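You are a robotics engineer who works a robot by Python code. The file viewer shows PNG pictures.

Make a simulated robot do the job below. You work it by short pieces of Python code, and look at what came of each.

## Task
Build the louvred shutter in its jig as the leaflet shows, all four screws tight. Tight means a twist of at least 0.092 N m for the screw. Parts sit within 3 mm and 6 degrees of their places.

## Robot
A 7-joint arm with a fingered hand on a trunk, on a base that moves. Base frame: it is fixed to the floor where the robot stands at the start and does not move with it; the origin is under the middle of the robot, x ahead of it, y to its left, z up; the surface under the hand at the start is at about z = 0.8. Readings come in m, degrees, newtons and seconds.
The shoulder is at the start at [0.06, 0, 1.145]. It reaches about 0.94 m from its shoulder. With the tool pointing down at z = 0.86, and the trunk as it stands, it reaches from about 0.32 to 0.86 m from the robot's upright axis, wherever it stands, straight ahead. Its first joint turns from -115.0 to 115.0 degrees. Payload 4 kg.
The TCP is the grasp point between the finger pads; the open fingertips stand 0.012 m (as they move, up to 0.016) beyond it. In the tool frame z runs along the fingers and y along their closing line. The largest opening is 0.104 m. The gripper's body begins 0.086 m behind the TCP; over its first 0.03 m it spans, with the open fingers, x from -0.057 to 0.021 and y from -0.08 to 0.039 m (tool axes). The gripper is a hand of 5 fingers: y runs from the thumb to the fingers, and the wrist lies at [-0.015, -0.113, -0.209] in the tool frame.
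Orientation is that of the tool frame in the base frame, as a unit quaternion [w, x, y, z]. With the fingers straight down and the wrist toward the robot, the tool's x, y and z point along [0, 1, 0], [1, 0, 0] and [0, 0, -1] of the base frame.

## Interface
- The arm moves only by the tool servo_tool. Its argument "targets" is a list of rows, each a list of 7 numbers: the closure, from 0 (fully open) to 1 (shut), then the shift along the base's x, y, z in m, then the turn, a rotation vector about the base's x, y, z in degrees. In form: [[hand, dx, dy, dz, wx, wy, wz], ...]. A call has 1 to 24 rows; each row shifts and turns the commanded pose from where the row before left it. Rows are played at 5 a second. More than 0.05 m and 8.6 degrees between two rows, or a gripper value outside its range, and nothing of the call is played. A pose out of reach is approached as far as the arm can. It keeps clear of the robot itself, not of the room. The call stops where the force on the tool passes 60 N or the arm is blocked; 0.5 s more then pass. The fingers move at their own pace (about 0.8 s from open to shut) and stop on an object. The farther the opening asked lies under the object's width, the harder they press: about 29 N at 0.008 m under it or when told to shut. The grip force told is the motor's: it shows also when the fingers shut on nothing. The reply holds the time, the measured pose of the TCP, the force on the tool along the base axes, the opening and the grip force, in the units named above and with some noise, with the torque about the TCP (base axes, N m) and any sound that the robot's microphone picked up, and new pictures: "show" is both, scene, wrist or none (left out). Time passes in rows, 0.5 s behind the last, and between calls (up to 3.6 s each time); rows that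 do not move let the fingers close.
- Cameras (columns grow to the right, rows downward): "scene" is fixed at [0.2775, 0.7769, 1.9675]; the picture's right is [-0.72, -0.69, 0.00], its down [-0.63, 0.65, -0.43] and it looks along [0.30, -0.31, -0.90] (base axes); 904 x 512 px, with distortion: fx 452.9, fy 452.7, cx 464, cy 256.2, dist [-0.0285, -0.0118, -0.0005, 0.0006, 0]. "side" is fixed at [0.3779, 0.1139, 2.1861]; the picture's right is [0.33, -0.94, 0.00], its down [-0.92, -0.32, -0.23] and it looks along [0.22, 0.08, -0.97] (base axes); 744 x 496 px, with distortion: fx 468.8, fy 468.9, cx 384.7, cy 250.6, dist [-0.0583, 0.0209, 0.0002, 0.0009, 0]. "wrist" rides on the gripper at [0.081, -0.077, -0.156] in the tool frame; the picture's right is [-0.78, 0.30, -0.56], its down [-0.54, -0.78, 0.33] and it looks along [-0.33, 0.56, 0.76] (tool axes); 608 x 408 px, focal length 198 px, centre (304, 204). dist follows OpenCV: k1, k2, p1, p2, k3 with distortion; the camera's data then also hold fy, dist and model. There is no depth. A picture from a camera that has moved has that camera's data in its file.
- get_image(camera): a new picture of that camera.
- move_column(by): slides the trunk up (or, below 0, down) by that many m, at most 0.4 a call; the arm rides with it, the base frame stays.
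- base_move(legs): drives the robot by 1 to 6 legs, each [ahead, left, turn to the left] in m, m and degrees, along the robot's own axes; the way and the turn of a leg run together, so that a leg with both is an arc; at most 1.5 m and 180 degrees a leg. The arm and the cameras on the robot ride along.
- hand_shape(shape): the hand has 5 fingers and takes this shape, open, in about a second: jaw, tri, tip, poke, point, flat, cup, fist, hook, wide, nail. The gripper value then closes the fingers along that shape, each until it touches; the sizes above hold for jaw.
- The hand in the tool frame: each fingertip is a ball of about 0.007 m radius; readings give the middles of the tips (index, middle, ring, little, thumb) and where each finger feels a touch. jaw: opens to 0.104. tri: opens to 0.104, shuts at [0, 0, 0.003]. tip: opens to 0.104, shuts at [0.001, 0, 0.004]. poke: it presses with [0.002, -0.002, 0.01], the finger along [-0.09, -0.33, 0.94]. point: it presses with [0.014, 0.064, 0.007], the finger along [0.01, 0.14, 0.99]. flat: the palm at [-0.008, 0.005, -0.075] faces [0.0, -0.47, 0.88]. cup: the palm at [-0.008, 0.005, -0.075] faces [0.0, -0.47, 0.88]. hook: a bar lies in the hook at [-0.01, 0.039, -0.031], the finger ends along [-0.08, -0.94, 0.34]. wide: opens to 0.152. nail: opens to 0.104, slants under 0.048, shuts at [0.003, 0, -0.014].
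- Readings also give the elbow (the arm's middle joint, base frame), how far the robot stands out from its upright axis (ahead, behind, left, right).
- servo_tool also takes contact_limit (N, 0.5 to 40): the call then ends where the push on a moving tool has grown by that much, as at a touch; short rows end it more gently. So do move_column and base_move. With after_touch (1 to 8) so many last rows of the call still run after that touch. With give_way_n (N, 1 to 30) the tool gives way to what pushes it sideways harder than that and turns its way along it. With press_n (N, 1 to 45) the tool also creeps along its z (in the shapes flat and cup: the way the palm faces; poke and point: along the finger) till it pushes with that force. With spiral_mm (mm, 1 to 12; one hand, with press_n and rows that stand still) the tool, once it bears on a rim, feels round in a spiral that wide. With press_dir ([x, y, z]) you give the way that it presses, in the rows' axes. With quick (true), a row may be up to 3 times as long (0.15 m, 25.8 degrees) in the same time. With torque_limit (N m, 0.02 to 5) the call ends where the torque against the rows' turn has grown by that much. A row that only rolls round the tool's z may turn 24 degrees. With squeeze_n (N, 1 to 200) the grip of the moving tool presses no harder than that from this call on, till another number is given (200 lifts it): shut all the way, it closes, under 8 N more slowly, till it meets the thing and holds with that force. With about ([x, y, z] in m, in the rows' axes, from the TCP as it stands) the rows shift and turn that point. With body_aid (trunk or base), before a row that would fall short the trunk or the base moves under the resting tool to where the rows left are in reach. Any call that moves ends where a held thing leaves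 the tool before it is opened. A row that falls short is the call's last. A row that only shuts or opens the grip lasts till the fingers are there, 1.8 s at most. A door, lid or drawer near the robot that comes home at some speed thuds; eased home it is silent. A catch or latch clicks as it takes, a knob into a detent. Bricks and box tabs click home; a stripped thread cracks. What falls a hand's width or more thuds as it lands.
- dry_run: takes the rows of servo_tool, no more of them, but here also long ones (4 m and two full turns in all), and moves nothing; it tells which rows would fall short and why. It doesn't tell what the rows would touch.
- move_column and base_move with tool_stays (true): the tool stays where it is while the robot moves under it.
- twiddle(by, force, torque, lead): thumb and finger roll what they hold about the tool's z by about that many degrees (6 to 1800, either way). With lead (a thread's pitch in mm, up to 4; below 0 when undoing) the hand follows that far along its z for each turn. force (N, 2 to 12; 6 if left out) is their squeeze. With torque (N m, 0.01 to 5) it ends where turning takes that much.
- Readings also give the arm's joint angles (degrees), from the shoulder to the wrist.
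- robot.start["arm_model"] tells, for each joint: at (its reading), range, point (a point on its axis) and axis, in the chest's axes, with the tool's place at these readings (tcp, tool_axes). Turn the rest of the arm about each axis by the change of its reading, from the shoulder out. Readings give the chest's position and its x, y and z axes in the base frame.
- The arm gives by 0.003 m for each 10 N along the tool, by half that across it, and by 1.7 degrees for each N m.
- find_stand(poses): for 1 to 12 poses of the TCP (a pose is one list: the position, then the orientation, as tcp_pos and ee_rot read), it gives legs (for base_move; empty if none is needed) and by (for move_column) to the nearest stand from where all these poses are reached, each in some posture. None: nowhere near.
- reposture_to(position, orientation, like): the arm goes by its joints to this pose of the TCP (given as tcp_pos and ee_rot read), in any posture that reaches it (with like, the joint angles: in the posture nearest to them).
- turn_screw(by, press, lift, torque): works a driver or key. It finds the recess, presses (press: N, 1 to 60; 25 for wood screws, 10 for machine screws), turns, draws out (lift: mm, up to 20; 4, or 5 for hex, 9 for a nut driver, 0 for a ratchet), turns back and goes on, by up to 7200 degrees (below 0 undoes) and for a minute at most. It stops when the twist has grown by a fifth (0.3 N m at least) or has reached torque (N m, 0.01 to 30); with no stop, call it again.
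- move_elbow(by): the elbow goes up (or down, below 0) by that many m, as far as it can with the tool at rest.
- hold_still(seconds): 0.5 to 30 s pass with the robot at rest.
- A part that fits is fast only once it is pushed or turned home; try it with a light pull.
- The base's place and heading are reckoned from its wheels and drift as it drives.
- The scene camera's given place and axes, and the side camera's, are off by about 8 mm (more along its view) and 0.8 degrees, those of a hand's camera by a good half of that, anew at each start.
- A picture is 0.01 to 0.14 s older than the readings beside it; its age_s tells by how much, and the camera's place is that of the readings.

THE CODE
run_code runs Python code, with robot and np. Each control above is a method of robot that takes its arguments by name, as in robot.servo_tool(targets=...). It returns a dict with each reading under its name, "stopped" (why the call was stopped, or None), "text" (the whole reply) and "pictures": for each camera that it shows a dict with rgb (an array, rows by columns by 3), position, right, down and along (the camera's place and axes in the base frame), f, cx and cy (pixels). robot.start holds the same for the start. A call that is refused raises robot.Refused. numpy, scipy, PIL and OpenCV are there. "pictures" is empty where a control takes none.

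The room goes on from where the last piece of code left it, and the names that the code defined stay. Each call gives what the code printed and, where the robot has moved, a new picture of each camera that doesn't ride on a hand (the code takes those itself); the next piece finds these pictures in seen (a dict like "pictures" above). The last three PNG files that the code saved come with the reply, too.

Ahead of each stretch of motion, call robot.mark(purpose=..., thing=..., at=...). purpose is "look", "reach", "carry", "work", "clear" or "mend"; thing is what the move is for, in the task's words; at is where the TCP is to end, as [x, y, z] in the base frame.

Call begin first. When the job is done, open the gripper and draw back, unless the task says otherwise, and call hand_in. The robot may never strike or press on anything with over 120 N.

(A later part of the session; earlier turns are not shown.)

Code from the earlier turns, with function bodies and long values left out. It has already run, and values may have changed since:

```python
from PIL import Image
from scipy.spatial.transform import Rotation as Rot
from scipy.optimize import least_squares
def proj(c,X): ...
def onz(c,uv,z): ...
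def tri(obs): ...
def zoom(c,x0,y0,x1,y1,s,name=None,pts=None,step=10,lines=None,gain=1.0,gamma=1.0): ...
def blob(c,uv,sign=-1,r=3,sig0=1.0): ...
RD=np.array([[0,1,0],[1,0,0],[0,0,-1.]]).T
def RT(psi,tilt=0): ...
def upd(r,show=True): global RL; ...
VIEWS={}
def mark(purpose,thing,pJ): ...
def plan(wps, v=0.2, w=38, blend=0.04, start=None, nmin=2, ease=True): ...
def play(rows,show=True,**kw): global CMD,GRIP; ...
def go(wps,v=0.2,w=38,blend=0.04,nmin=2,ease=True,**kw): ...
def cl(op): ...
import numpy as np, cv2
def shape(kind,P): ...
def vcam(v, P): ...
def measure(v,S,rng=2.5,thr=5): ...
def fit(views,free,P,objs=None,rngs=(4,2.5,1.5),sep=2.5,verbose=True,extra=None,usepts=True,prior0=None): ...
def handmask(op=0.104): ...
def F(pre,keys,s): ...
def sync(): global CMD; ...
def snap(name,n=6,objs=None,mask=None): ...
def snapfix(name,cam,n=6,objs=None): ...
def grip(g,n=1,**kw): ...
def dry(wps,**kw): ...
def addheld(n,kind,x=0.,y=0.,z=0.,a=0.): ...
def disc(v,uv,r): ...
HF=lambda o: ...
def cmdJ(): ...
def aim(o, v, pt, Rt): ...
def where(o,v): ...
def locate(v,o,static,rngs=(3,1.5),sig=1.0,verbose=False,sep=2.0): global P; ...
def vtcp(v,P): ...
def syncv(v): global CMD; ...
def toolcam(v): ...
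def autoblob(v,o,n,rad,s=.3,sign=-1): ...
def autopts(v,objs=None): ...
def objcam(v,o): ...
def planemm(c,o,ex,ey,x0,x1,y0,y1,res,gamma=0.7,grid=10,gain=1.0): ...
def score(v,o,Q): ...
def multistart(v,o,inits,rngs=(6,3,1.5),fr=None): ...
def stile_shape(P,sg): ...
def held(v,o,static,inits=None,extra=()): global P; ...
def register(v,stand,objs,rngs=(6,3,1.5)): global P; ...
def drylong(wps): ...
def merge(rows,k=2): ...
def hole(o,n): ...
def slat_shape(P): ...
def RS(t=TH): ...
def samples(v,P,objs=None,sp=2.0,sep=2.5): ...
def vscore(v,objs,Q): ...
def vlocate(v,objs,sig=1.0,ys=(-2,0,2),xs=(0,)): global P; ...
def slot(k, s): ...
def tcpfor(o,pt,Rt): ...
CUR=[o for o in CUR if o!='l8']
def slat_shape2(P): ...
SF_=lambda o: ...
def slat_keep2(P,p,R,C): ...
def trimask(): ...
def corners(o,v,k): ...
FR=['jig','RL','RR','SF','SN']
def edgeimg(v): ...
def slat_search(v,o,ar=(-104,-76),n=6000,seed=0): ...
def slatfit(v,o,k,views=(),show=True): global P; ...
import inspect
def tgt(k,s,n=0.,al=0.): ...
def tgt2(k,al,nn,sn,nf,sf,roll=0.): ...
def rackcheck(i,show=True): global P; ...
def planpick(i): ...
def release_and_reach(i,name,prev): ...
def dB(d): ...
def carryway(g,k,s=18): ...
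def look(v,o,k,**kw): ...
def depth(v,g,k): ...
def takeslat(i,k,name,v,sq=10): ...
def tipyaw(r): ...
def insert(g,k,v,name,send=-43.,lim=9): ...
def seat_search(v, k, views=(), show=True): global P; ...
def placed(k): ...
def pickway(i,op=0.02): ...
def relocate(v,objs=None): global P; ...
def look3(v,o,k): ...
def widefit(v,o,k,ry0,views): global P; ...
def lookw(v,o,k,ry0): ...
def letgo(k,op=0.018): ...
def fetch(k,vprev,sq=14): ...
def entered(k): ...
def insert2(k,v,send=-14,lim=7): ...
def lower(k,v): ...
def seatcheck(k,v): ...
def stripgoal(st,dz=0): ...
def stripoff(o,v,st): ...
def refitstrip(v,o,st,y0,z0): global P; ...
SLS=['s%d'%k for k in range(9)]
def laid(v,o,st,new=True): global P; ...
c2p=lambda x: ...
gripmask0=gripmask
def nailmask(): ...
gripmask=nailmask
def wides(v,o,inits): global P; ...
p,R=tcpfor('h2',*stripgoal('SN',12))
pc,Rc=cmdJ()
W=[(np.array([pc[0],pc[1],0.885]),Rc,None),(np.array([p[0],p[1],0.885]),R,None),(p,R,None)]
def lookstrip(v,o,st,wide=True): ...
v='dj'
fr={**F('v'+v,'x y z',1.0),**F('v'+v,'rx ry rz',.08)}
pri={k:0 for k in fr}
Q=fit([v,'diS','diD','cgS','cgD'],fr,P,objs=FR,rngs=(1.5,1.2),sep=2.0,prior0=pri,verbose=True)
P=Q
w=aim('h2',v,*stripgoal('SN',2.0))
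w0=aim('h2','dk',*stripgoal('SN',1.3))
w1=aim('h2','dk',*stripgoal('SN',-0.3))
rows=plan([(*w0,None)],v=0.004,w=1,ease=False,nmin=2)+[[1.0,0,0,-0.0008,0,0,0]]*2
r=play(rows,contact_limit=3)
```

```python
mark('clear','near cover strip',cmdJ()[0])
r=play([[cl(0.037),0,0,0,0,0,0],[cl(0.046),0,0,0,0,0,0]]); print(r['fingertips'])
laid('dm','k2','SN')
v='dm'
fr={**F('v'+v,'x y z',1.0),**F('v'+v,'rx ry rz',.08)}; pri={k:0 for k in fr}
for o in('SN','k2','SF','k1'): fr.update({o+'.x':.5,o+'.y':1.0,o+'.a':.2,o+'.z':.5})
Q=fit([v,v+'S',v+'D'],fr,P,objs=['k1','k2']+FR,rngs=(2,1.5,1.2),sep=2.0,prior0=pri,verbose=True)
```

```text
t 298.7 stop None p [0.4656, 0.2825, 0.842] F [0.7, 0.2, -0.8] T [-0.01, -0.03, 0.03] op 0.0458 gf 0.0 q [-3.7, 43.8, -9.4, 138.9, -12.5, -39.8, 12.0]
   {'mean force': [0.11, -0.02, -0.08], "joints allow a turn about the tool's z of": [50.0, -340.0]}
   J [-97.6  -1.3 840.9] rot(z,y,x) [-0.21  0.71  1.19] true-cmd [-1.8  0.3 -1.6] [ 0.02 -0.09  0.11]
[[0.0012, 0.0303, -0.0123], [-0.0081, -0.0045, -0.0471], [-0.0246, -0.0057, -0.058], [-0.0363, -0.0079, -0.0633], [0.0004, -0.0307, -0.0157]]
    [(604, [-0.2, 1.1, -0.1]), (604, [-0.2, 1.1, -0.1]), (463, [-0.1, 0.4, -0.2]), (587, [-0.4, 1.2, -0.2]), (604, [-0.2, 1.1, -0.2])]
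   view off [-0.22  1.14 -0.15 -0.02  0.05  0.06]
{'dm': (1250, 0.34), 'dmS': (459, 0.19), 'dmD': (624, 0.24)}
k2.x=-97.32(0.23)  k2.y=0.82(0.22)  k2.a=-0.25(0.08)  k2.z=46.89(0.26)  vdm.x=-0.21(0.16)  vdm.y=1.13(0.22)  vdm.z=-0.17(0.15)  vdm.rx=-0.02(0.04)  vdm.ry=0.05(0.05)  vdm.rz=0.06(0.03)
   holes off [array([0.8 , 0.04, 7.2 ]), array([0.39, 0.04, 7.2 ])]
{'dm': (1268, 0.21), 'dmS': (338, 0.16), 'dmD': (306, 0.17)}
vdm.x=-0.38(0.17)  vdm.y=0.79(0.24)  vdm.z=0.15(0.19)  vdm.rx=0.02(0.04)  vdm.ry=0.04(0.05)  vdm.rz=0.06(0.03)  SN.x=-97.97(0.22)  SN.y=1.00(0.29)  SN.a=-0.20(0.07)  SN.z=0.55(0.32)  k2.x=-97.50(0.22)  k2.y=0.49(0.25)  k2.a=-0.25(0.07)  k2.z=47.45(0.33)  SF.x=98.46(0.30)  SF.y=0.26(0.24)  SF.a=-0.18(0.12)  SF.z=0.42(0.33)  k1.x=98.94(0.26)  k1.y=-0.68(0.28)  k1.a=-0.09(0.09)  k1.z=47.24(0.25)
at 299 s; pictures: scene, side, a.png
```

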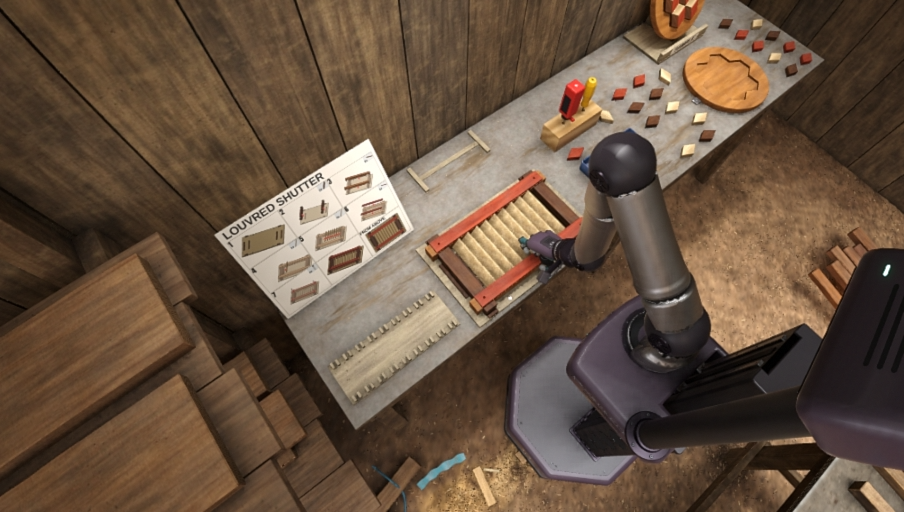

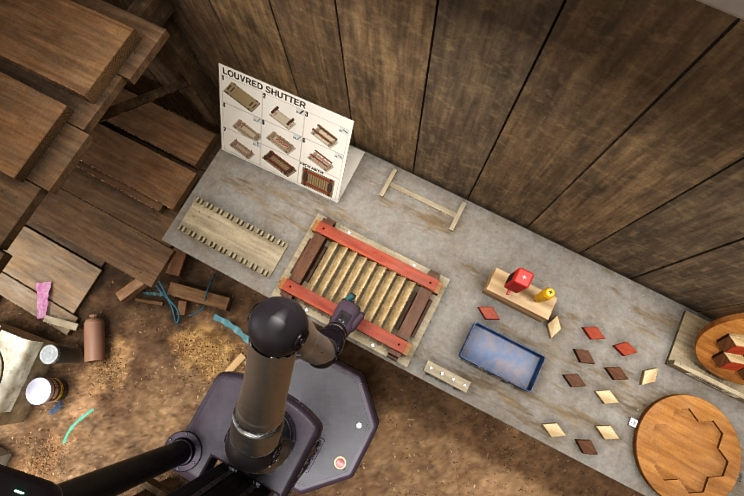

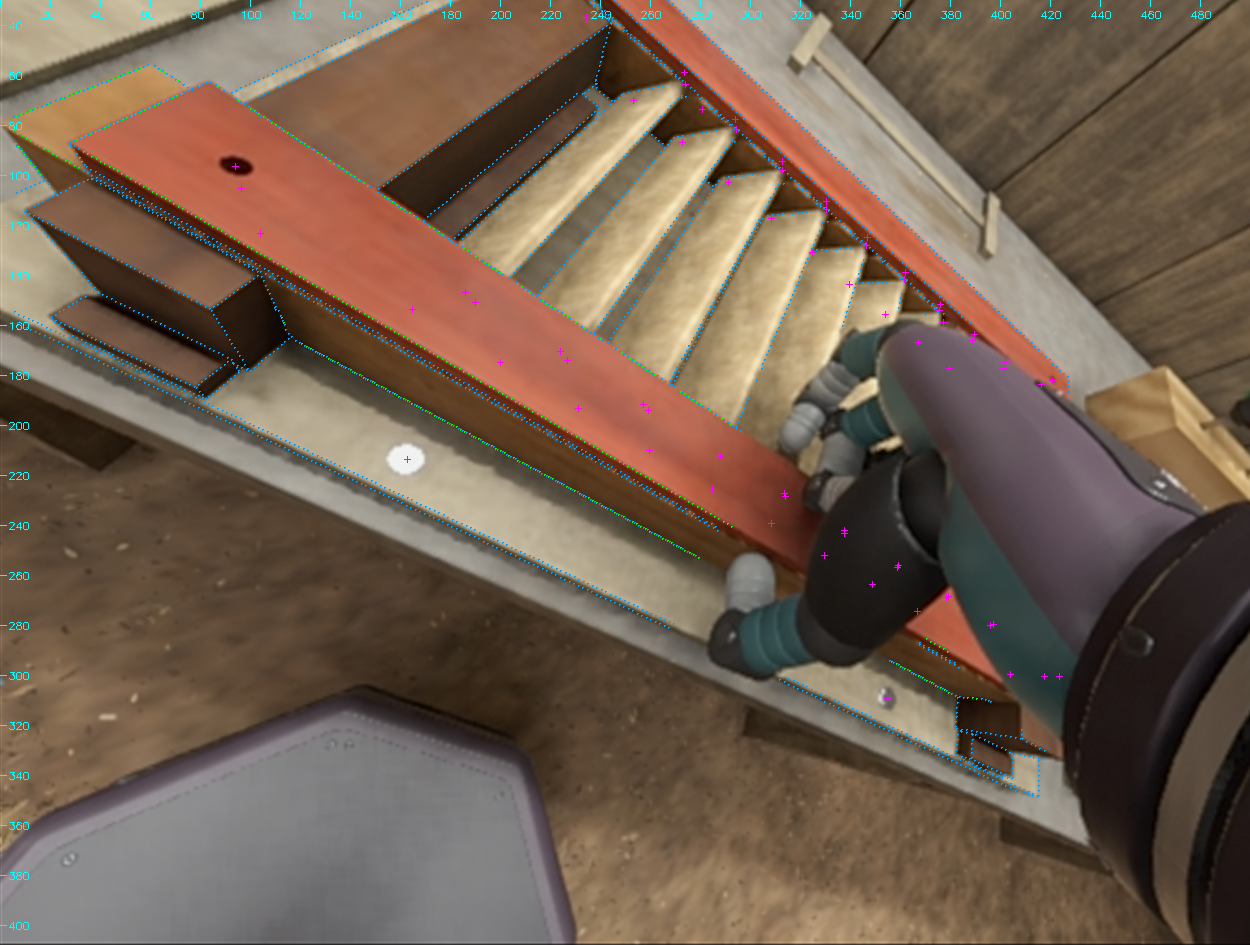

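```python
P=Q
for k in range(9): placed(k)
a=snapfix('S1','scene',n=16); b=snapfix('D1','side',n=16)
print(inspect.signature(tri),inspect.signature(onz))
im1=zoom(a,535,65,615,155,8,gamma=0.8); im2=zoom(b,480,250,570,340,8,gamma=0.8); im3=zoom(VIEWS['x'],185,140,305,260,6,gamma=0.7)
Image.fromarray(np.hstack([im1,im2,im3])).save('a.png')
im1=zoom(a,592,180,648,230,14,gamma=0.9); im2=zoom(b,420,350,476,400,14,gamma=0.9)
Image.fromarray(np.hstack([im1,im2])).save('b.png')
im1=zoom(VIEWS['m'],0,260,140,408,5,gamma=0.7); im2=zoom(VIEWS['n'],0,260,140,408,5,gamma=0.7)
Image.fromarray(np.hstack([im1,im2])).save('c.png')
```

```text
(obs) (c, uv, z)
at 299 s; pictures: b.png, c.png
```

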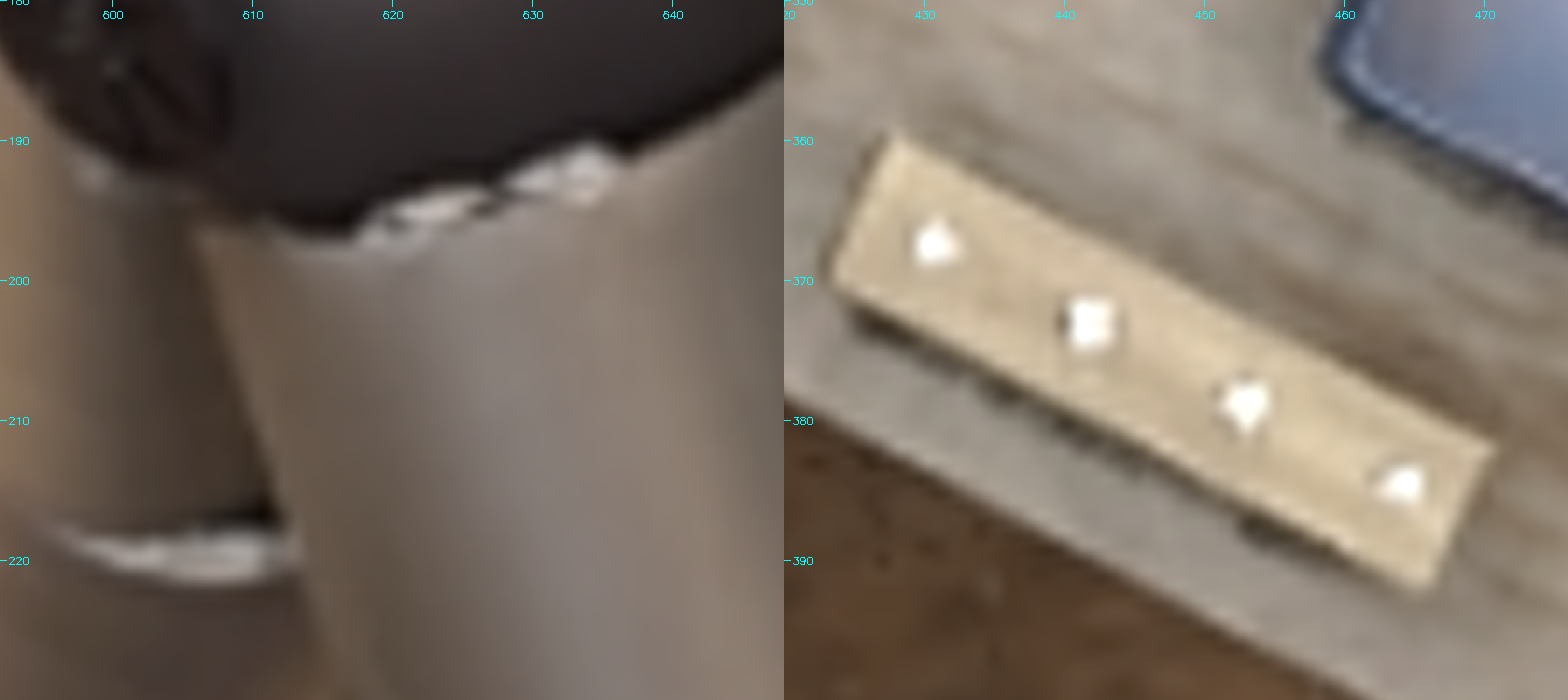

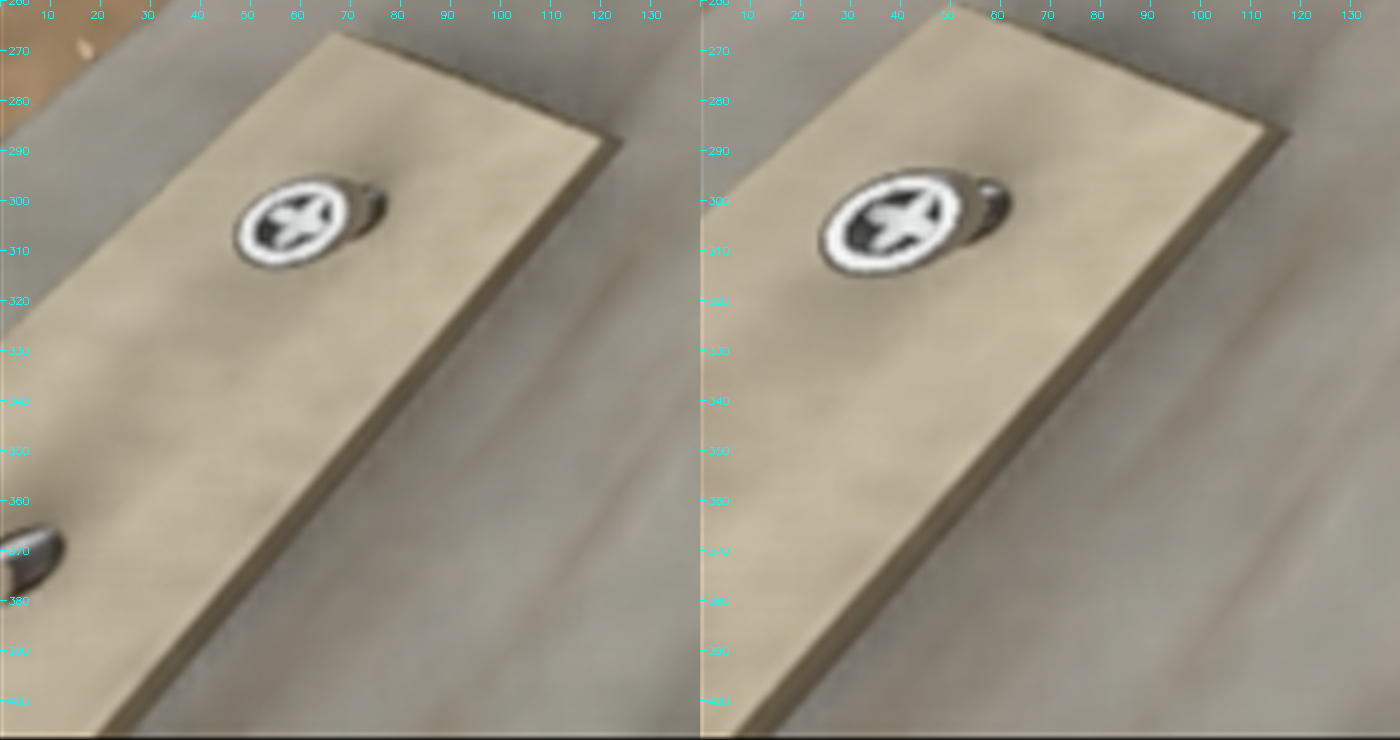

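```python
im1=zoom(a,545,68,605,143,8,gamma=0.8); im2=zoom(b,490,255,550,330,8,gamma=0.8); im3=zoom(VIEWS['x'],190,140,280,240,6,gamma=0.7)
Image.fromarray(np.hstack([im1,im2,im3])).save('d.png')
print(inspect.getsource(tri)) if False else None
s=VIEWS['cgS']; Image.fromarray(zoom(VIEWS['S0'],592,180,648,230,14,gamma=0.9)).save('e.png')
```

```text
at 299 s; pictures: d.png, e.png
```

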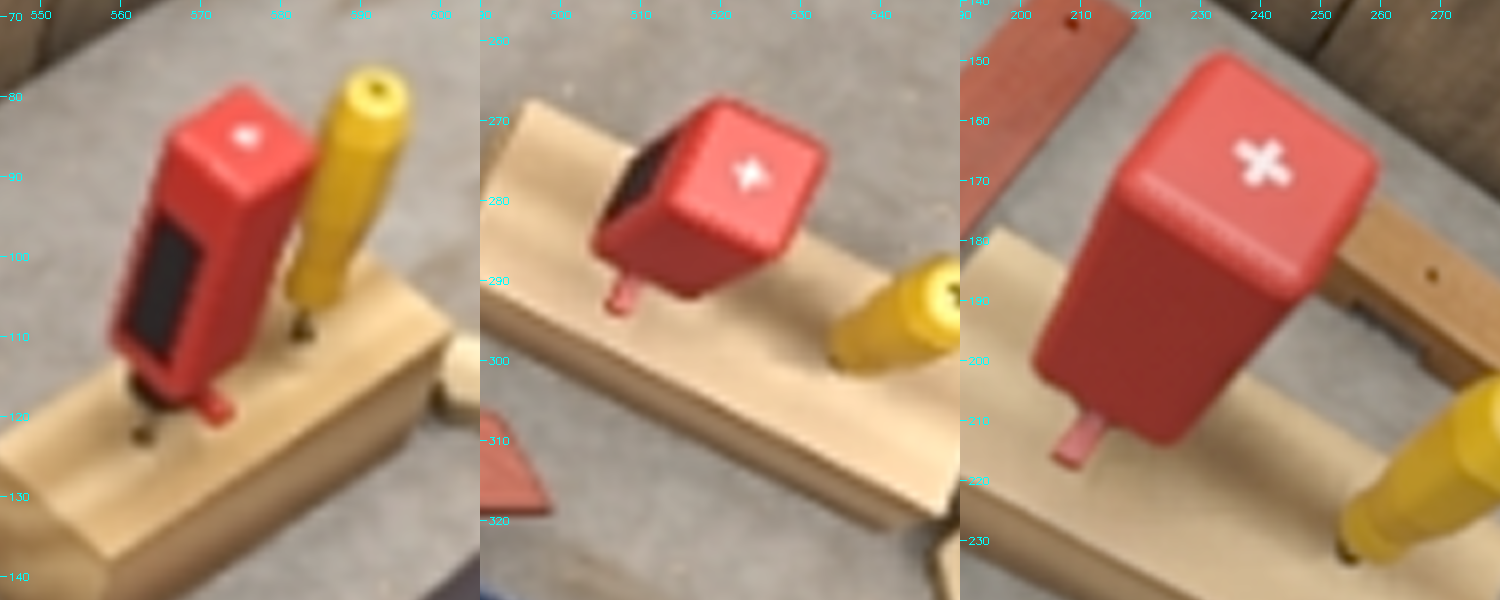

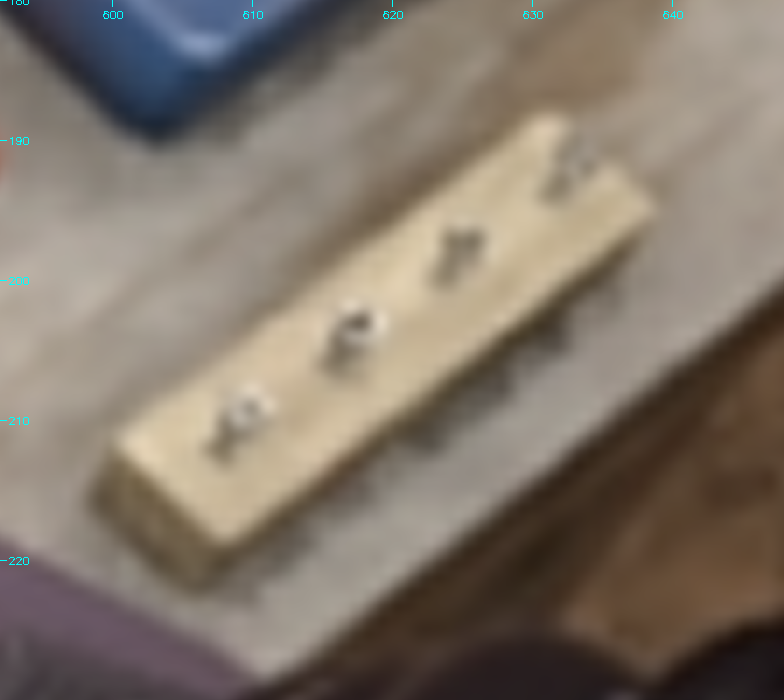

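```python
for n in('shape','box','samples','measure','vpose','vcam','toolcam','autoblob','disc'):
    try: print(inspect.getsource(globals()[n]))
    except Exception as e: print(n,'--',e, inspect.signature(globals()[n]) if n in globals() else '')
s=shape('strip',P); print([type(x) for x in s], s[0][:2] if hasattr(s[0],'__getitem__') else s[0], s[1], s[2])
```

```text
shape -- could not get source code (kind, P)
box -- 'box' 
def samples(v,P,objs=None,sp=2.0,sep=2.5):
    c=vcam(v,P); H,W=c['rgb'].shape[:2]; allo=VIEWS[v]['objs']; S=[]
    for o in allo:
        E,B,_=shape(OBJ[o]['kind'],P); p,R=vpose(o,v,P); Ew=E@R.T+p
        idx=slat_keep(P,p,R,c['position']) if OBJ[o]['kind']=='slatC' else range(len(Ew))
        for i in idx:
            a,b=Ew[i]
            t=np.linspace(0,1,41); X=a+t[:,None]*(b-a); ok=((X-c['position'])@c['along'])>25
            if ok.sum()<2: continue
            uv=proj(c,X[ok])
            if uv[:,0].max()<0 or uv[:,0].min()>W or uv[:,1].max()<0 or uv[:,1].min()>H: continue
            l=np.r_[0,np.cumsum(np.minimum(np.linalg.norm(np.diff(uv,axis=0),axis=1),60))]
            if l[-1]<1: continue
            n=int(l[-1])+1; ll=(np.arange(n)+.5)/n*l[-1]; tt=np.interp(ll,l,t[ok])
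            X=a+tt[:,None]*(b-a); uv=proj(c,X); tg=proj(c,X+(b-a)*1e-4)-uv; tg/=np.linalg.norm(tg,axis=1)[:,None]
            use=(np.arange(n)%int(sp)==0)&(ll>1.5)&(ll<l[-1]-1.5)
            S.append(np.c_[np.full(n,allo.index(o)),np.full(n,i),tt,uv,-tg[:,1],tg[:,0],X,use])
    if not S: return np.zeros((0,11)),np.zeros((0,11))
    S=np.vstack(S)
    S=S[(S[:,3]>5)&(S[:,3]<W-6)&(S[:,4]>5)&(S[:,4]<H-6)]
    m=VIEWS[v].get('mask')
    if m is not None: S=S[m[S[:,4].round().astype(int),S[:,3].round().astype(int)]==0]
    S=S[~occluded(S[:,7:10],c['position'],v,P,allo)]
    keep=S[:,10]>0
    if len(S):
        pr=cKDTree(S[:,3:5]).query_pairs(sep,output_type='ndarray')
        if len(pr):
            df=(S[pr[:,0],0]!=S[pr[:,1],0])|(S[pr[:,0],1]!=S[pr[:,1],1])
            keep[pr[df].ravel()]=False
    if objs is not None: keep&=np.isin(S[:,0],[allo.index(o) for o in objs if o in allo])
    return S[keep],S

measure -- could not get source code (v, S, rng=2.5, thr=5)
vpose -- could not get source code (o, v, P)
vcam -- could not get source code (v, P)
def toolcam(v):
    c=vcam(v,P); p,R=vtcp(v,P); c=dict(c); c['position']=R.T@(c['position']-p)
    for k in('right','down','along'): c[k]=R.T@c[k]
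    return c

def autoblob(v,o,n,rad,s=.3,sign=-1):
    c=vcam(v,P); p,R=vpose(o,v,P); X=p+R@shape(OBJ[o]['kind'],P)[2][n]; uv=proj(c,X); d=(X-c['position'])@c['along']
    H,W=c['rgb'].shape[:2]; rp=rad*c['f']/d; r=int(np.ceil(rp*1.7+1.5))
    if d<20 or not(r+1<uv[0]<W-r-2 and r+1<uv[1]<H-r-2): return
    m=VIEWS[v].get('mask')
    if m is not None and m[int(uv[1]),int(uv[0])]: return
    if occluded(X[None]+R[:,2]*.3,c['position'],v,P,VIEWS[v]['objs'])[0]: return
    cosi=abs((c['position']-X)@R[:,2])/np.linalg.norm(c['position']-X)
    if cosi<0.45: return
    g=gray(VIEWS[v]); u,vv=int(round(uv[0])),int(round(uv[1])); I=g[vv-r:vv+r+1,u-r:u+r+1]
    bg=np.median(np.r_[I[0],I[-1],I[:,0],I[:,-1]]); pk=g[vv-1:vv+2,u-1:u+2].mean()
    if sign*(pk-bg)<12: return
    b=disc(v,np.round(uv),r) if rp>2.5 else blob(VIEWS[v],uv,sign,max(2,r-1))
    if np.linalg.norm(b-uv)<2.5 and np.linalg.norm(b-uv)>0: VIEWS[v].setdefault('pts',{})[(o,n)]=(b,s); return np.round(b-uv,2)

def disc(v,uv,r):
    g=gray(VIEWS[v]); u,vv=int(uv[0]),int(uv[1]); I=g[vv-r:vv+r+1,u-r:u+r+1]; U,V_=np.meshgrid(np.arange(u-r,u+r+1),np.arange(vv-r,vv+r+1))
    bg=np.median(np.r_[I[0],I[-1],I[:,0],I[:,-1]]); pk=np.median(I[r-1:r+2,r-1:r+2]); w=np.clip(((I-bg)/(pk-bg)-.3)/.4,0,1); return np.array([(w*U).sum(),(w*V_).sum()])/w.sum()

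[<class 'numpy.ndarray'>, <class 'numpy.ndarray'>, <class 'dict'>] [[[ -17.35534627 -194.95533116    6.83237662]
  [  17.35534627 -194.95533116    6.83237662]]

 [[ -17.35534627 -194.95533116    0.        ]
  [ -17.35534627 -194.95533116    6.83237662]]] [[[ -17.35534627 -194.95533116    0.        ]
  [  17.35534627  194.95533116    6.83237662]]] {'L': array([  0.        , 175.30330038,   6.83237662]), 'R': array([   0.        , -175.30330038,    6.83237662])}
at 299 s; pictures: none, as the robot has not moved
```

```python
def tri2(obs):
    cs=[(vcam(v,P),np.array(uv,float)) for v,uv in obs]
    X0=np.array([100.,-350,900])
    s=least_squares(lambda X:np.concatenate([proj(c,X[None])[0]-uv for c,uv in cs]),X0)
    return np.round(s.x,2),np.round(s.fun,2)
cr=[('S1',blob(VIEWS['S1'],np.array([575.7,85.0]),1,3)),('D1',blob(VIEWS['D1'],np.array([523.8,276.6]),1,3)),('x',(240.4,167.0))]
print(cr); print('cross',tri2(cr))
print('bit hole',tri2([('S1',(562.8,122.2)),('da2',(301.7,112.3))]))
ims=[]
for v in('da2','de','di'):
    ims.append(planemm(vcam(v,P),np.array([0,-381.,0]),np.array([-1.,0,0]),np.array([0,0,1.]),-230,-140,850,990,0.18,gamma=0.6,grid=10))
Image.fromarray(np.hstack(ims)).save('a.png')
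hs=[]
for uv,us in(((430.8,367.3),(609.3,209.3)),((441.8,372.9),(617.4,203.0)),((453,378.7),(625.2,197.0)),((464.2,384.4),(633.2,191.2))):
    d=blob(VIEWS['D1'],np.array(uv),1,3); print(np.round(d,2),tri2([('D1',d),('S0',us)]))
print('m,n',tri2([('m',(58.3,304.4)),('n',(38.6,304.4)),('D1',blob(VIEWS['D1'],np.array((430.8,367.3)),1,3))]))
```

```text
[('S1', array([575.83519661,  84.98310771])), ('D1', array([523.82878165, 276.68209731])), ('x', (240.4, 167.0))]
cross (array([ 185.92, -379.32, 1025.06]), array([-0.07, -0.15,  0.03, -0.01, -0.06,  0.06]))
bit hole (array([ 187.61, -376.82,  869.07]), array([-0.02,  0.47,  0.01, -0.13]))
[430.75 367.39] (array([-113.05, -284.37,  841.1 ]), array([ 0.03, -0.14,  0.12,  0.08]))
[441.87 373.01] (array([-112.75, -318.57,  841.29]), array([ 0.01, -0.07,  0.06,  0.04]))
[453.21 378.66] (array([-112.16, -353.52,  839.2 ]), array([ 0.  , -0.02,  0.01,  0.01]))
[464.27 384.77] (array([-112.93, -388.03,  838.52]), array([ 0.01, -0.03,  0.03,  0.02]))
m,n (array([-113.64, -284.74,  839.63]), array([ 0.25, -0.03, -0.19,  0.02, -0.  ,  0.11]))
at 299 s; pictures: a.png
```

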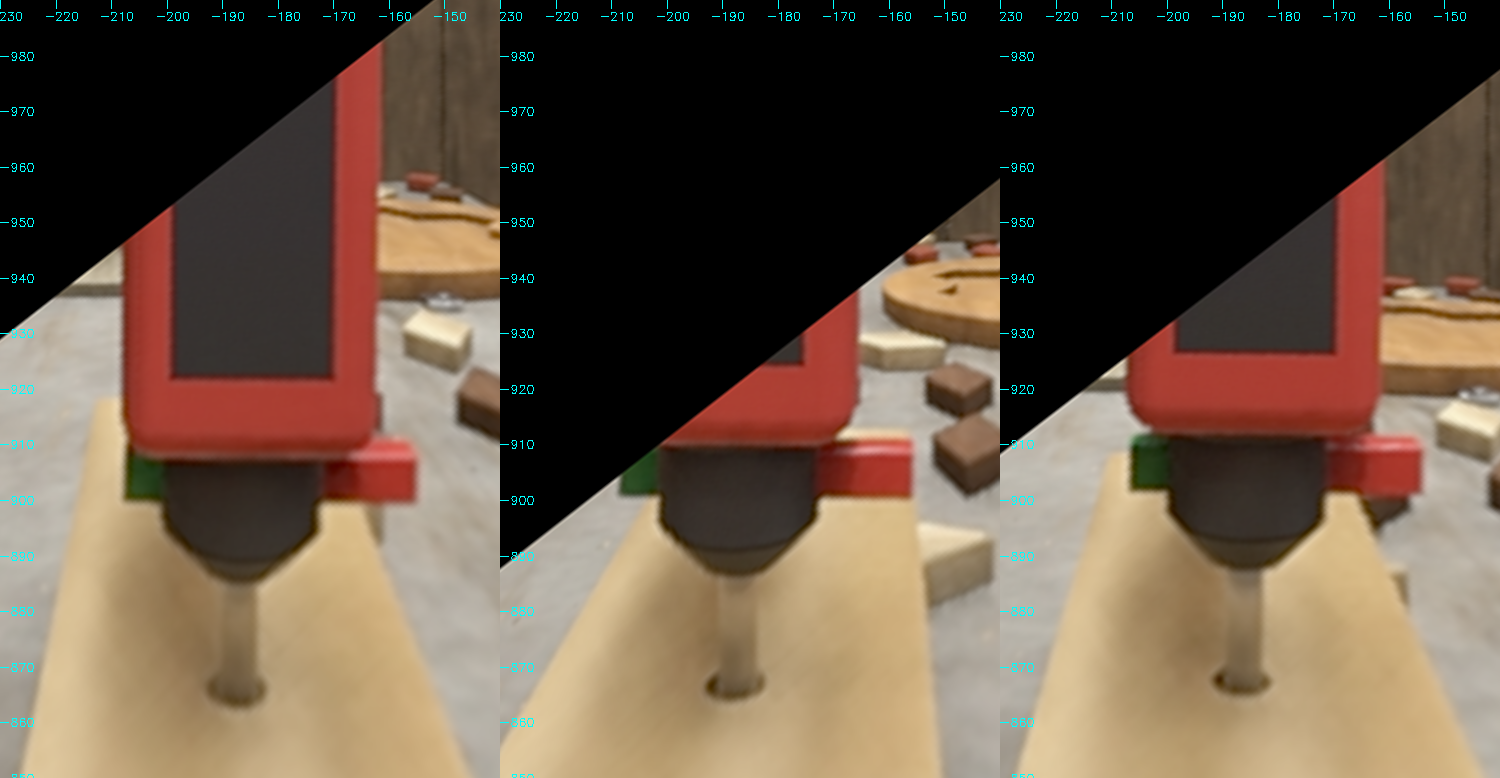

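```python
DP=dict(wx=20.5,wy=20.5,r=4.,Lb=108.,px=13.,pz0=30.,pz1=96.,pt=0.3,rc=14.,Lc=128.,Lk=136.,rb=3.2,bx0=-32.,bx1=20.,bh=4.,bz=119.,Lt=195.)
def drv_sdf(X,D):
    q=np.abs(X-[0,0,-D['Lb']/2])-[D['wx']-D['r'],D['wy']-D['r'],D['Lb']/2-D['r']]
    s=np.linalg.norm(np.maximum(q,0),axis=-1)+np.minimum(q.max(-1),0)-D['r']
    rr=np.hypot(X[...,0],X[...,1]); rad=np.interp(-X[...,2],[D['Lb']-5,D['Lc'],D['Lk']],[D['rc'],D['rc'],7.])
    ch=np.maximum(rr-rad,np.maximum(X[...,2]+D['Lb']-5,-D['Lk']-X[...,2]))
    q=np.abs(X-[(D['bx0']+D['bx1'])/2,0,-D['bz']])-[(D['bx1']-D['bx0'])/2,D['bh'],D['bh']]
    return np.minimum(np.minimum(s,ch),q.max(-1))
def tangents(m,ax,r,c):
    d=c-m; d=d-ax*(d@ax); L=np.linalg.norm(d); d/=L; e=np.cross(ax,d); k=r/L
    return [k*d+s*np.sqrt(max(1-k*k,0))*e for s in(1,-1)]
def drv_segs(D,c,zmin=None):
    out={}; h=np.array([D['wx'],D['wy'],D['Lb']/2])-D['r']; o=np.array([0,0,-D['Lb']/2]); I=np.eye(3)
    for a in range(3):
        i,j=[k for k in range(3) if k!=a]
        for si in(1,-1):
            for sj in(1,-1):
                m=o+I[i]*si*h[i]+I[j]*sj*h[j]
                for t,n in enumerate(tangents(m,I[a],D['r'],c)):
                    out['b',a,si,sj,t]=(m+n*D['r']-I[a]*h[a],m+n*D['r']+I[a]*h[a],n[i]*si>=0 and n[j]*sj>=0)
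    for s in(1,-1):
        y=s*(D['wy']+D['pt']); C=np.array([[-D['px'],y,-D['pz0']],[D['px'],y,-D['pz0']],[D['px'],y,-D['pz1']],[-D['px'],y,-D['pz1']]])
        for k in range(4): out['p',s,k]=(C[k],C[(k+1)%4],s*c[1]>D['wy']+20)
    for nm,r,z0,z1 in(('c',D['rc'],-D['Lb'],-D['Lc']),('t',D['rb'],-D['Lk'],-(zmin or D['Lt']-6))):
        for t,n in enumerate(tangents(np.zeros(3),I[2],r,c)): out[nm,t]=(n*r+[0,0,z0],n*r+[0,0,z1],True)
    lo=np.array([D['bx0'],-D['bh'],-D['bz']-D['bh']]); hi=np.array([D['bx1'],D['bh'],-D['bz']+D['bh']])
    for a in range(3):
        i,j=[k for k in range(3) if k!=a]
        for si in(0,1):
            for sj in(0,1):
                p=lo.copy(); p[i]=(lo,hi)[si][i]; p[j]=(lo,hi)[sj][j]; q=p.copy(); q[a]=hi[a]
                vi=(c[i]-p[i])*(2*si-1)>0; vj=(c[j]-p[j])*(2*sj-1)>0
                out['r',a,si,sj]=(p,q,vi!=vj)
    return out
def dpose(v,D):
    R=Rot.from_euler('ZYX',[D['a'],D['ry'],D['rx']],degrees=True).as_matrix(); p=np.array([D['x'],D['y'],D['z']])
    if D.get('held'):
        pt,Rt=vtcp(VIEWS[v].get('tcpview',v),P); Rh=Rt@RD.T; return pt+Rh@p,Rh@R
    return p,R
def dsamples(v,D,zmin=None):
    c=vcam(v,P); p,R=dpose(v,D); co=R.T@(c['position']-p); H,W=c['rgb'].shape[:2]; out=[]; m=VIEWS[v].get('dmask',VIEWS[v].get('mask'))
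    for key,(a,b,vis) in drv_segs(D,co,zmin).items():
        if not vis: continue
        A,B=p+R@a,p+R@b
        if min((A-c['position'])@c['along'],(B-c['position'])@c['along'])<15: continue
        L=np.linalg.norm(np.diff(proj(c,np.array([A,B])),axis=0)); n=int(min(L,300)/1.5)
        if L<4: continue
        t=np.linspace(1.5/L,1-1.5/L,max(n,2)); X=a+t[:,None]*(b-a); Xw=X@R.T+p; uv=proj(c,Xw); tg=proj(c,Xw+(B-A)*1e-4)-uv; tg/=np.linalg.norm(tg,axis=1)[:,None]
        d=co-X; d/=np.linalg.norm(d,axis=1)[:,None]; ok=drv_sdf(X[:,None]+d[:,None]*np.arange(1.,160,1.5)[None,:,None],D).min(1)>-0.15
        ok&=drv_sdf(X,D)>-0.3; ok&=(uv[:,0]>6)&(uv[:,0]<W-7)&(uv[:,1]>6)&(uv[:,1]<H-7)
        if m is not None: ok&=m[np.clip(uv[:,1].round().astype(int),0,H-1),np.clip(uv[:,0].round().astype(int),0,W-1)]==0
        if ok.any(): out.append((key,t[ok],np.c_[np.zeros((ok.sum(),2)),t[ok],uv[ok],-tg[ok,1],tg[ok,0],Xw[ok],np.ones(ok.sum())]))
    return out
def dfit(vs,D,free,rngs=(3,2,1.2),pts=(),zmin=None,prior=None,verbose=True):
    D=dict(D); ks=list(free); sg=np.array([free[k] for k in ks]); x0=np.array([(prior or {}).get(k,D[k]) for k in ks]); cams={v:vcam(v,P) for v in vs}
    for rng in rngs:
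        obs=[]
        for v in vs:
            for key,t,S in dsamples(v,D,zmin):
                off,g,ok=measure(v,S,rng); ok=ok&(g>8)
                if ok.sum()>=2: obs.append((v,key,t[ok],S[ok,3:5]+S[ok,5:7]*off[ok,None],S[ok,5:7],min(1,np.sqrt(12/ok.sum()))))
        def res(x,split=False):
            E=dict(D); E.update(zip(ks,x)); r=[]; cache={}
            for v,key,t,uv,n,w in obs:
                if v not in cache:
                    p,R=dpose(v,E); cache[v]=(p,R,drv_segs(E,R.T@(cams[v]['position']-p),zmin))
                p,R,G=cache[v]; a,b,_=G[key]; e=((proj(cams[v],(a+t[:,None]*(b-a))@R.T+p)-uv)*n).sum(1); r.append(e if split else np.sign(e)*np.sqrt(np.log1p((e/.5)**2))*.5*w/.25)
            if split: return r
            for v,f,uv,s in pts:
                p,R=dpose(v,E); r.append((proj(cams[v],(p+R@np.array(f(E)))[None])[0]-uv)/s)
            return np.concatenate(r+[(x-x0)/sg])
        s=least_squares(res,[D[k] for k in ks],x_scale=sg); D.update(zip(ks,map(float,s.x)))
    sd=np.sqrt(np.diag(np.linalg.inv(s.jac.T@s.jac)))
    if verbose:
        r=res(s.x,True); print({v:(sum(len(e) for e,o in zip(r,obs) if o[0]==v),round(float(np.sqrt(np.mean(np.concatenate([e for e,o in zip(r,obs) if o[0]==v]+[[0]])**2))),2)) for v in vs})
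        print('  '.join('%s=%.2f(%.2f)'%(k,D[k],e) for k,e in zip(ks,sd)))
    return D
def dshow(v,D,box,s,zmin=None,gamma=.7,pts=None):
    im=zoom(VIEWS[v],*box,s,gamma=gamma,pts=pts)
    for key,t,S in dsamples(v,D,zmin):
        for u in S[:,3:5]: cv2.circle(im,(int(round((u[0]-box[0])*s)),int(round((u[1]-box[1])*s))),1,(0,255,0),-1)
    return im
DRV=dict(DP,x=185.9,y=-379.3,z=1025.,a=0.,rx=0.8,ry=-0.6)
vs=['da2','de','di','df','x','S1','D1']
for v in('da2','de','di','df'): VIEWS[v]['dmask']=None
top=lambda E:(0,0,0)
pts=[(v,top,np.array(uv),.15) for v,uv in cr]
fr=dict(x=2,y=2,z=2,a=2,rx=1,ry=1,wx=2,wy=2,r=2,Lb=4,px=2,pz0=8,pz1=4,rc=1,rb=.5,bx0=3,bx1=3,bh=1,bz=3)
DRV=dfit(vs,DRV,fr,rngs=(5,4,3,2,1.2),pts=pts,zmin=154)
A=[dshow('da2',DRV,(280,0,460,125),4,154),dshow('x',DRV,(190,140,280,223.4),6,154),dshow('S1',DRV,(550,70,595,132.5),8,154)]
Image.fromarray(np.hstack([x[:500] for x in A])).save('a.png')
```

```text
{'da2': (392, 0.62), 'de': (140, 0.5), 'di': (104, 0.78), 'df': (367, 0.42), 'x': (0, 0.0), 'S1': (84, 0.35), 'D1': (68, 0.26)}
x=186.14(0.07)  y=-379.59(0.11)  z=1024.74(0.23)  a=0.50(0.09)  rx=0.76(0.09)  ry=-0.18(0.04)  wx=21.02(0.04)  wy=20.81(0.13)  r=6.61(0.30)  Lb=109.32(0.26)  px=12.75(0.03)  pz0=31.01(0.54)  pz1=94.86(0.23)  rc=13.95(0.04)  rb=3.18(0.05)  bx0=-30.42(0.06)  bx1=20.16(0.06)  bh=3.95(0.02)  bz=117.87(0.23)
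at 299 s; pictures: a.png
```

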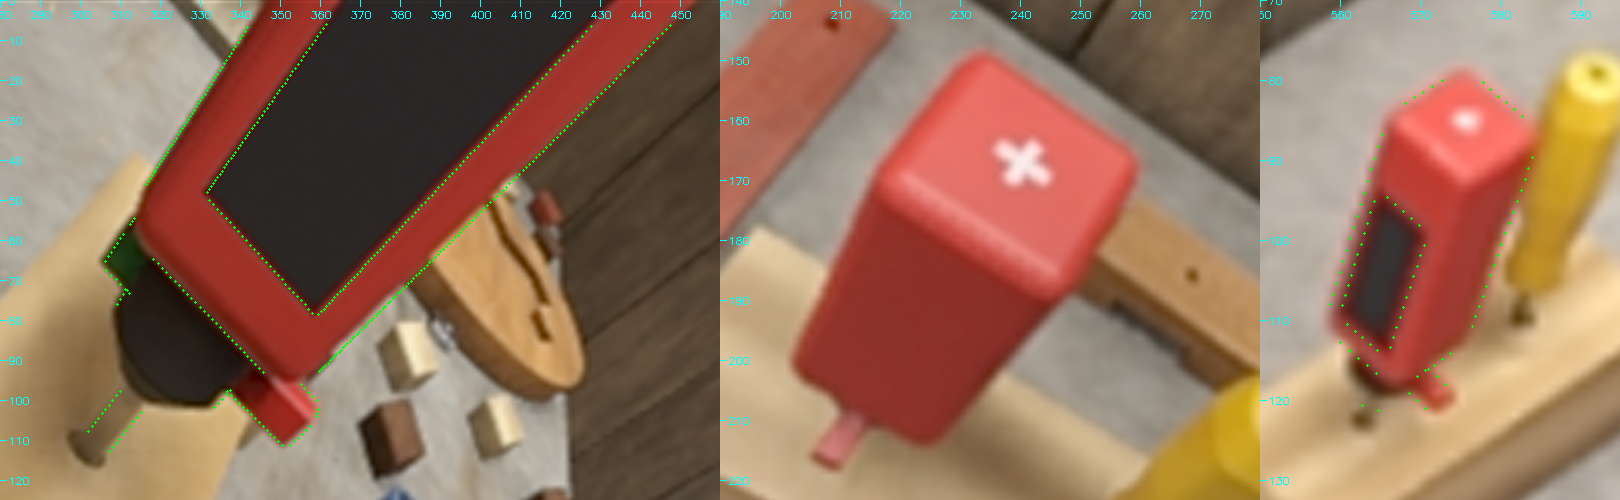

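```python
syncv('dm'); pc,Rc=cmdJ()
gx,gy=186.3,-379.0+8
W=[(pc+[0,0,0.06],Rc,None),(np.array([0.115,-0.278,1.06]),RT(0.5),0.2),(np.array([gx/1000,gy/1000,1.055]),RT(0.5),0.1)]
dry(W,v=0.22,blend=0.04)
r=drylong([(W[0][0],Rc),(W[1][0],RT(0)),(W[2][0],RT(0)),(np.array([0.186,-0.371,0.96]),RT(0)),(np.array([0.186,-0.371,1.06]),RT(0)),(np.array([-0.113,-0.277,1.03]),RT(0)),(np.array([-0.113,-0.277,0.98]),RT(0)),(np.array([-0.113,-0.277,1.07]),RT(0)),(np.array([0.098,0.183,1.07]),RT(0)),(np.array([0.098,0.183,0.98]),RT(0)),(np.array([-0.098,0.183,1.07]),RT(0)),(np.array([-0.098,0.183,0.98]),RT(0)),(np.array([-0.098,-0.167,1.07]),RT(0)),(np.array([-0.098,-0.167,0.98]),RT(0)),(np.array([-0.113,-0.38,1.05]),RT(0)),(np.array([-0.113,-0.38,0.98]),RT(0))]); print(r['text'])
mark('reach','electric driver',W[-1][0])
r=go(W,v=0.22,blend=0.04)
r=upd(robot.hand_shape(shape='jaw')); GRIP=0.0; print(r['fingertips'])
gripmask=gripmask0
snap('ea',n=10,objs=CUR,mask=handmask()); relocate('ea',FR+['k1','k2']); print(vtcp('ea',P)[0])
Image.fromarray(dshow('ea',DRV,(0,0,608,408),2,154)).save('a.png')
```

```text
seen-cmd [-2.17  1.17 -1.53] [ 0.04 -0.05  0.17]
15 every row is in reach
fingertips at the last pose, as now bent (base frame): [[0.732, -0.123, 1.068], [0.697, -0.129, 1.102], [0.693, -0.145, 1.113], [0.69, -0.157, 1.118], [0.672, -0.116, 1.07]]
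every row is in reach
fingertips at the last pose, as now bent (base frame): [[0.434, -0.095, 0.993], [0.399, -0.101, 1.027], [0.395, -0.116, 1.038], [0.391, -0.128, 1.043], [0.373, -0.087, 0.995]]
t 302.7 stop None p [0.7019, -0.1214, 1.0541] F [0.6, 0.1, -0.8] T [0.0, 0.02, -0.02] op 0.094 gf 0.0 q [32.2, 58.3, -14.5, 43.7, -136.9, -54.2, 124.5]
   {"joints allow a turn about the tool's z of": [40.0, -30.0]}
   J [ 186.8 -373.2 1053.5] rot(z,y,x) [ 0.44 -0.02  0.12] true-cmd [ 0.5 -2.2 -1.5] [ 0.12 -0.02 -0.06]
t 303.6 stop None p [0.7024, -0.1216, 1.054] F [0.1, 0.0, 0.2] T [0.02, 0.03, -0.01] op 0.1007 gf 0.1 q [32.2, 58.4, -14.5, 43.6, -136.9, -54.2, 124.5]
[[0.0061, 0.0574, 0.003], [-0.0111, 0.055, 0.0046], [-0.0281, 0.0527, 0.0005], [-0.044, 0.0492, -0.0157], [-0.0002, -0.0589, 0.0015]]
    [(200, [0.8, 0.4, -0.6]), (200, [0.8, 0.4, -0.6]), (200, [0.8, 0.4, -0.6]), (200, [0.8, 0.4, -0.6]), (200, [0.8, 0.4, -0.6])]
   view off [ 0.81  0.4  -0.63 -0.01 -0.03  0.07]
[ 188.21657939 -372.89422017 1052.62272915]
at 304 s; pictures: scene, side, a.png
```

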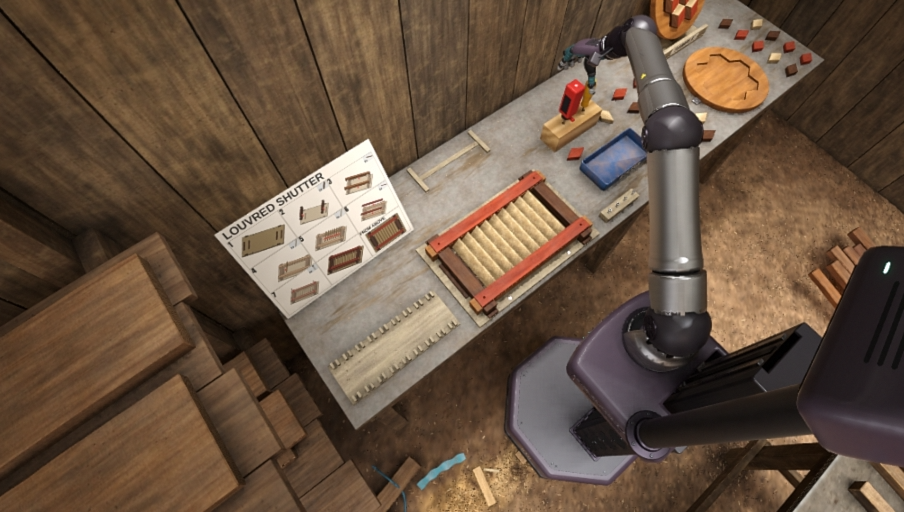

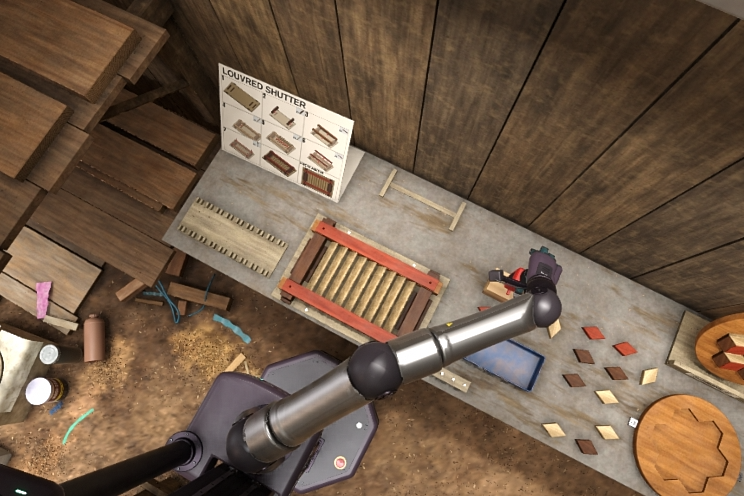

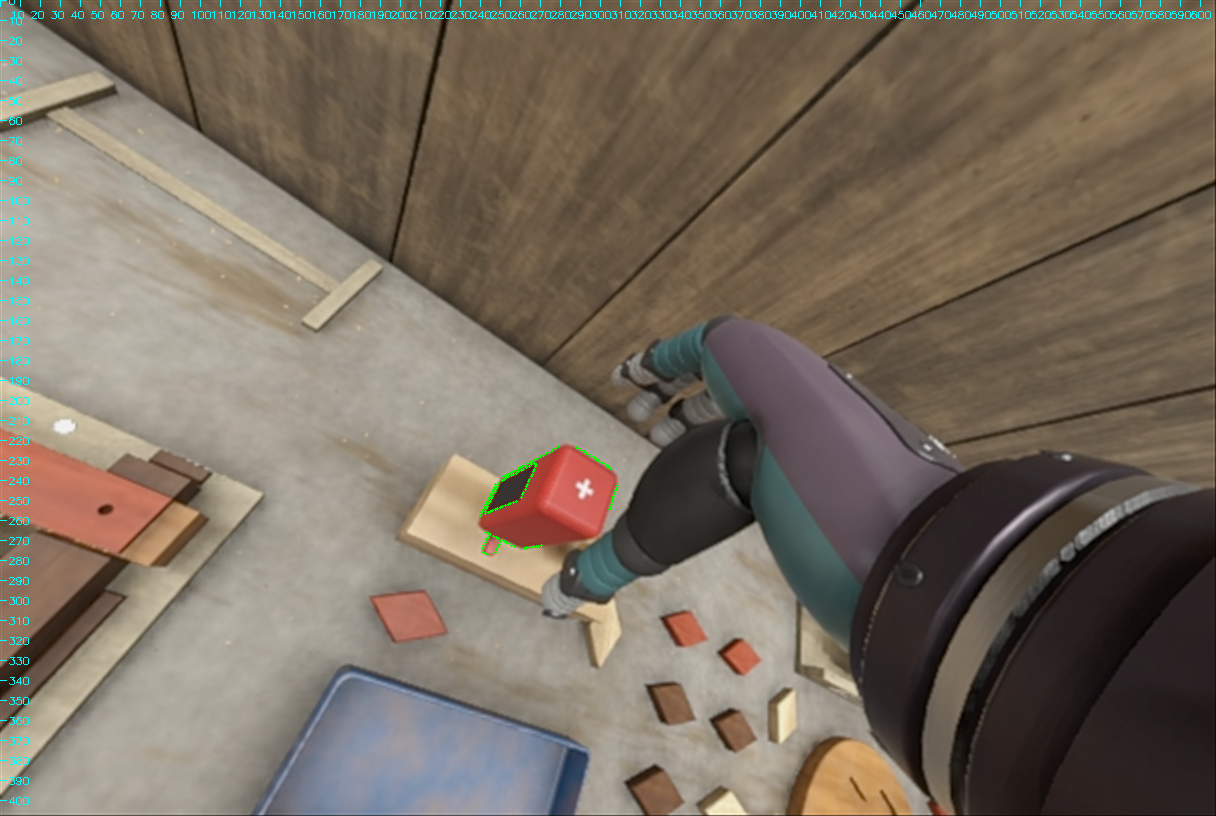

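```python
Dv=dfit(['ea'],DRV,dict(x=2,y=2,z=1,a=1,rx=.5,ry=.5),rngs=(2,1.2),pts=[('ea',top,blob(VIEWS['ea'],np.array([292.3,244.3]),1,5),.3)],zmin=154)
syncv('ea')
t=np.array([0.1863,-0.3710,0.99])
mark('reach','electric driver',[t[0],t[1],0.965])
r=go([(np.array([t[0],t[1],1.035]),RT(0.5),cl(0.085)),(t,RT(0.5),cl(0.066))],v=0.09)
r=play([[GRIP,0,0,-0.004,0,0,0]]*9,contact_limit=2.5); print(r['fingertips'])
snap('eb',n=10,objs=CUR,mask=handmask()|gripmask()); relocate('eb',FR+['k1','k2']); print(vtcp('eb',P)[0])
Image.fromarray(dshow('eb',DRV,(160,120,480,380),4,154)).save('a.png')
```

```text
{'ea': (144, 0.4)}
x=185.57(0.25)  y=-379.26(0.19)  z=1024.08(0.40)  a=-0.24(0.19)  rx=0.12(0.09)  ry=-0.72(0.12)
   seen-cmd [ 1.92 -1.89 -2.38] [ 0.1  -0.06  0.03]
t 306.1 stop None p [0.7015, -0.1187, 0.9925] F [0.1, 0.7, 0.8] T [0.01, 0.0, 0.0] op 0.0656 gf 0.0 q [32.8, 61.3, -11.4, 48.4, -135.5, -47.1, 119.5]
   {"joints allow a turn about the tool's z of": [40.0, -30.0]}
   J [ 186.6 -370.5  993. ] rot(z,y,x) [ 0.51 -0.09  0.11] true-cmd [0.3 0.5 3. ] [ 0.11 -0.09  0.01]
t 308.4 stop None p [0.7013, -0.119, 0.9581] F [0.4, -0.1, -0.9] T [0.02, -0.03, -0.02] op 0.0656 gf 0.0 q [33.7, 63.7, -8.9, 49.3, -135.8, -43.7, 117.5]
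   {"joints allow a turn about the tool's z of": [40.0, -30.0]}
   J [ 188.1 -370.1  957.3] rot(z,y,x) [ 0.49 -0.11  0.06] true-cmd [1.8 0.9 3.3] [ 0.06 -0.11 -0.01]
[[0.0064, 0.0396, 0.0036], [-0.0116, 0.0403, 0.004], [-0.0271, 0.0403, 0.0], [-0.0429, 0.0427, -0.0117], [-0.0002, -0.0414, 0.0024]]
    [(400, [-1.5, 1.5, -0.9]), (400, [-1.5, 1.5, -0.9]), (242, [-1.6, -0.7, -1.1]), (400, [-1.5, 1.5, -0.9]), (398, [-1.5, 1.5, -0.9])]
   view off [-1.54  1.47 -0.91 -0.03  0.06  0.12]
[ 186.52885949 -368.50688983  956.31920162]
at 308 s; pictures: scene, side, a.png
```

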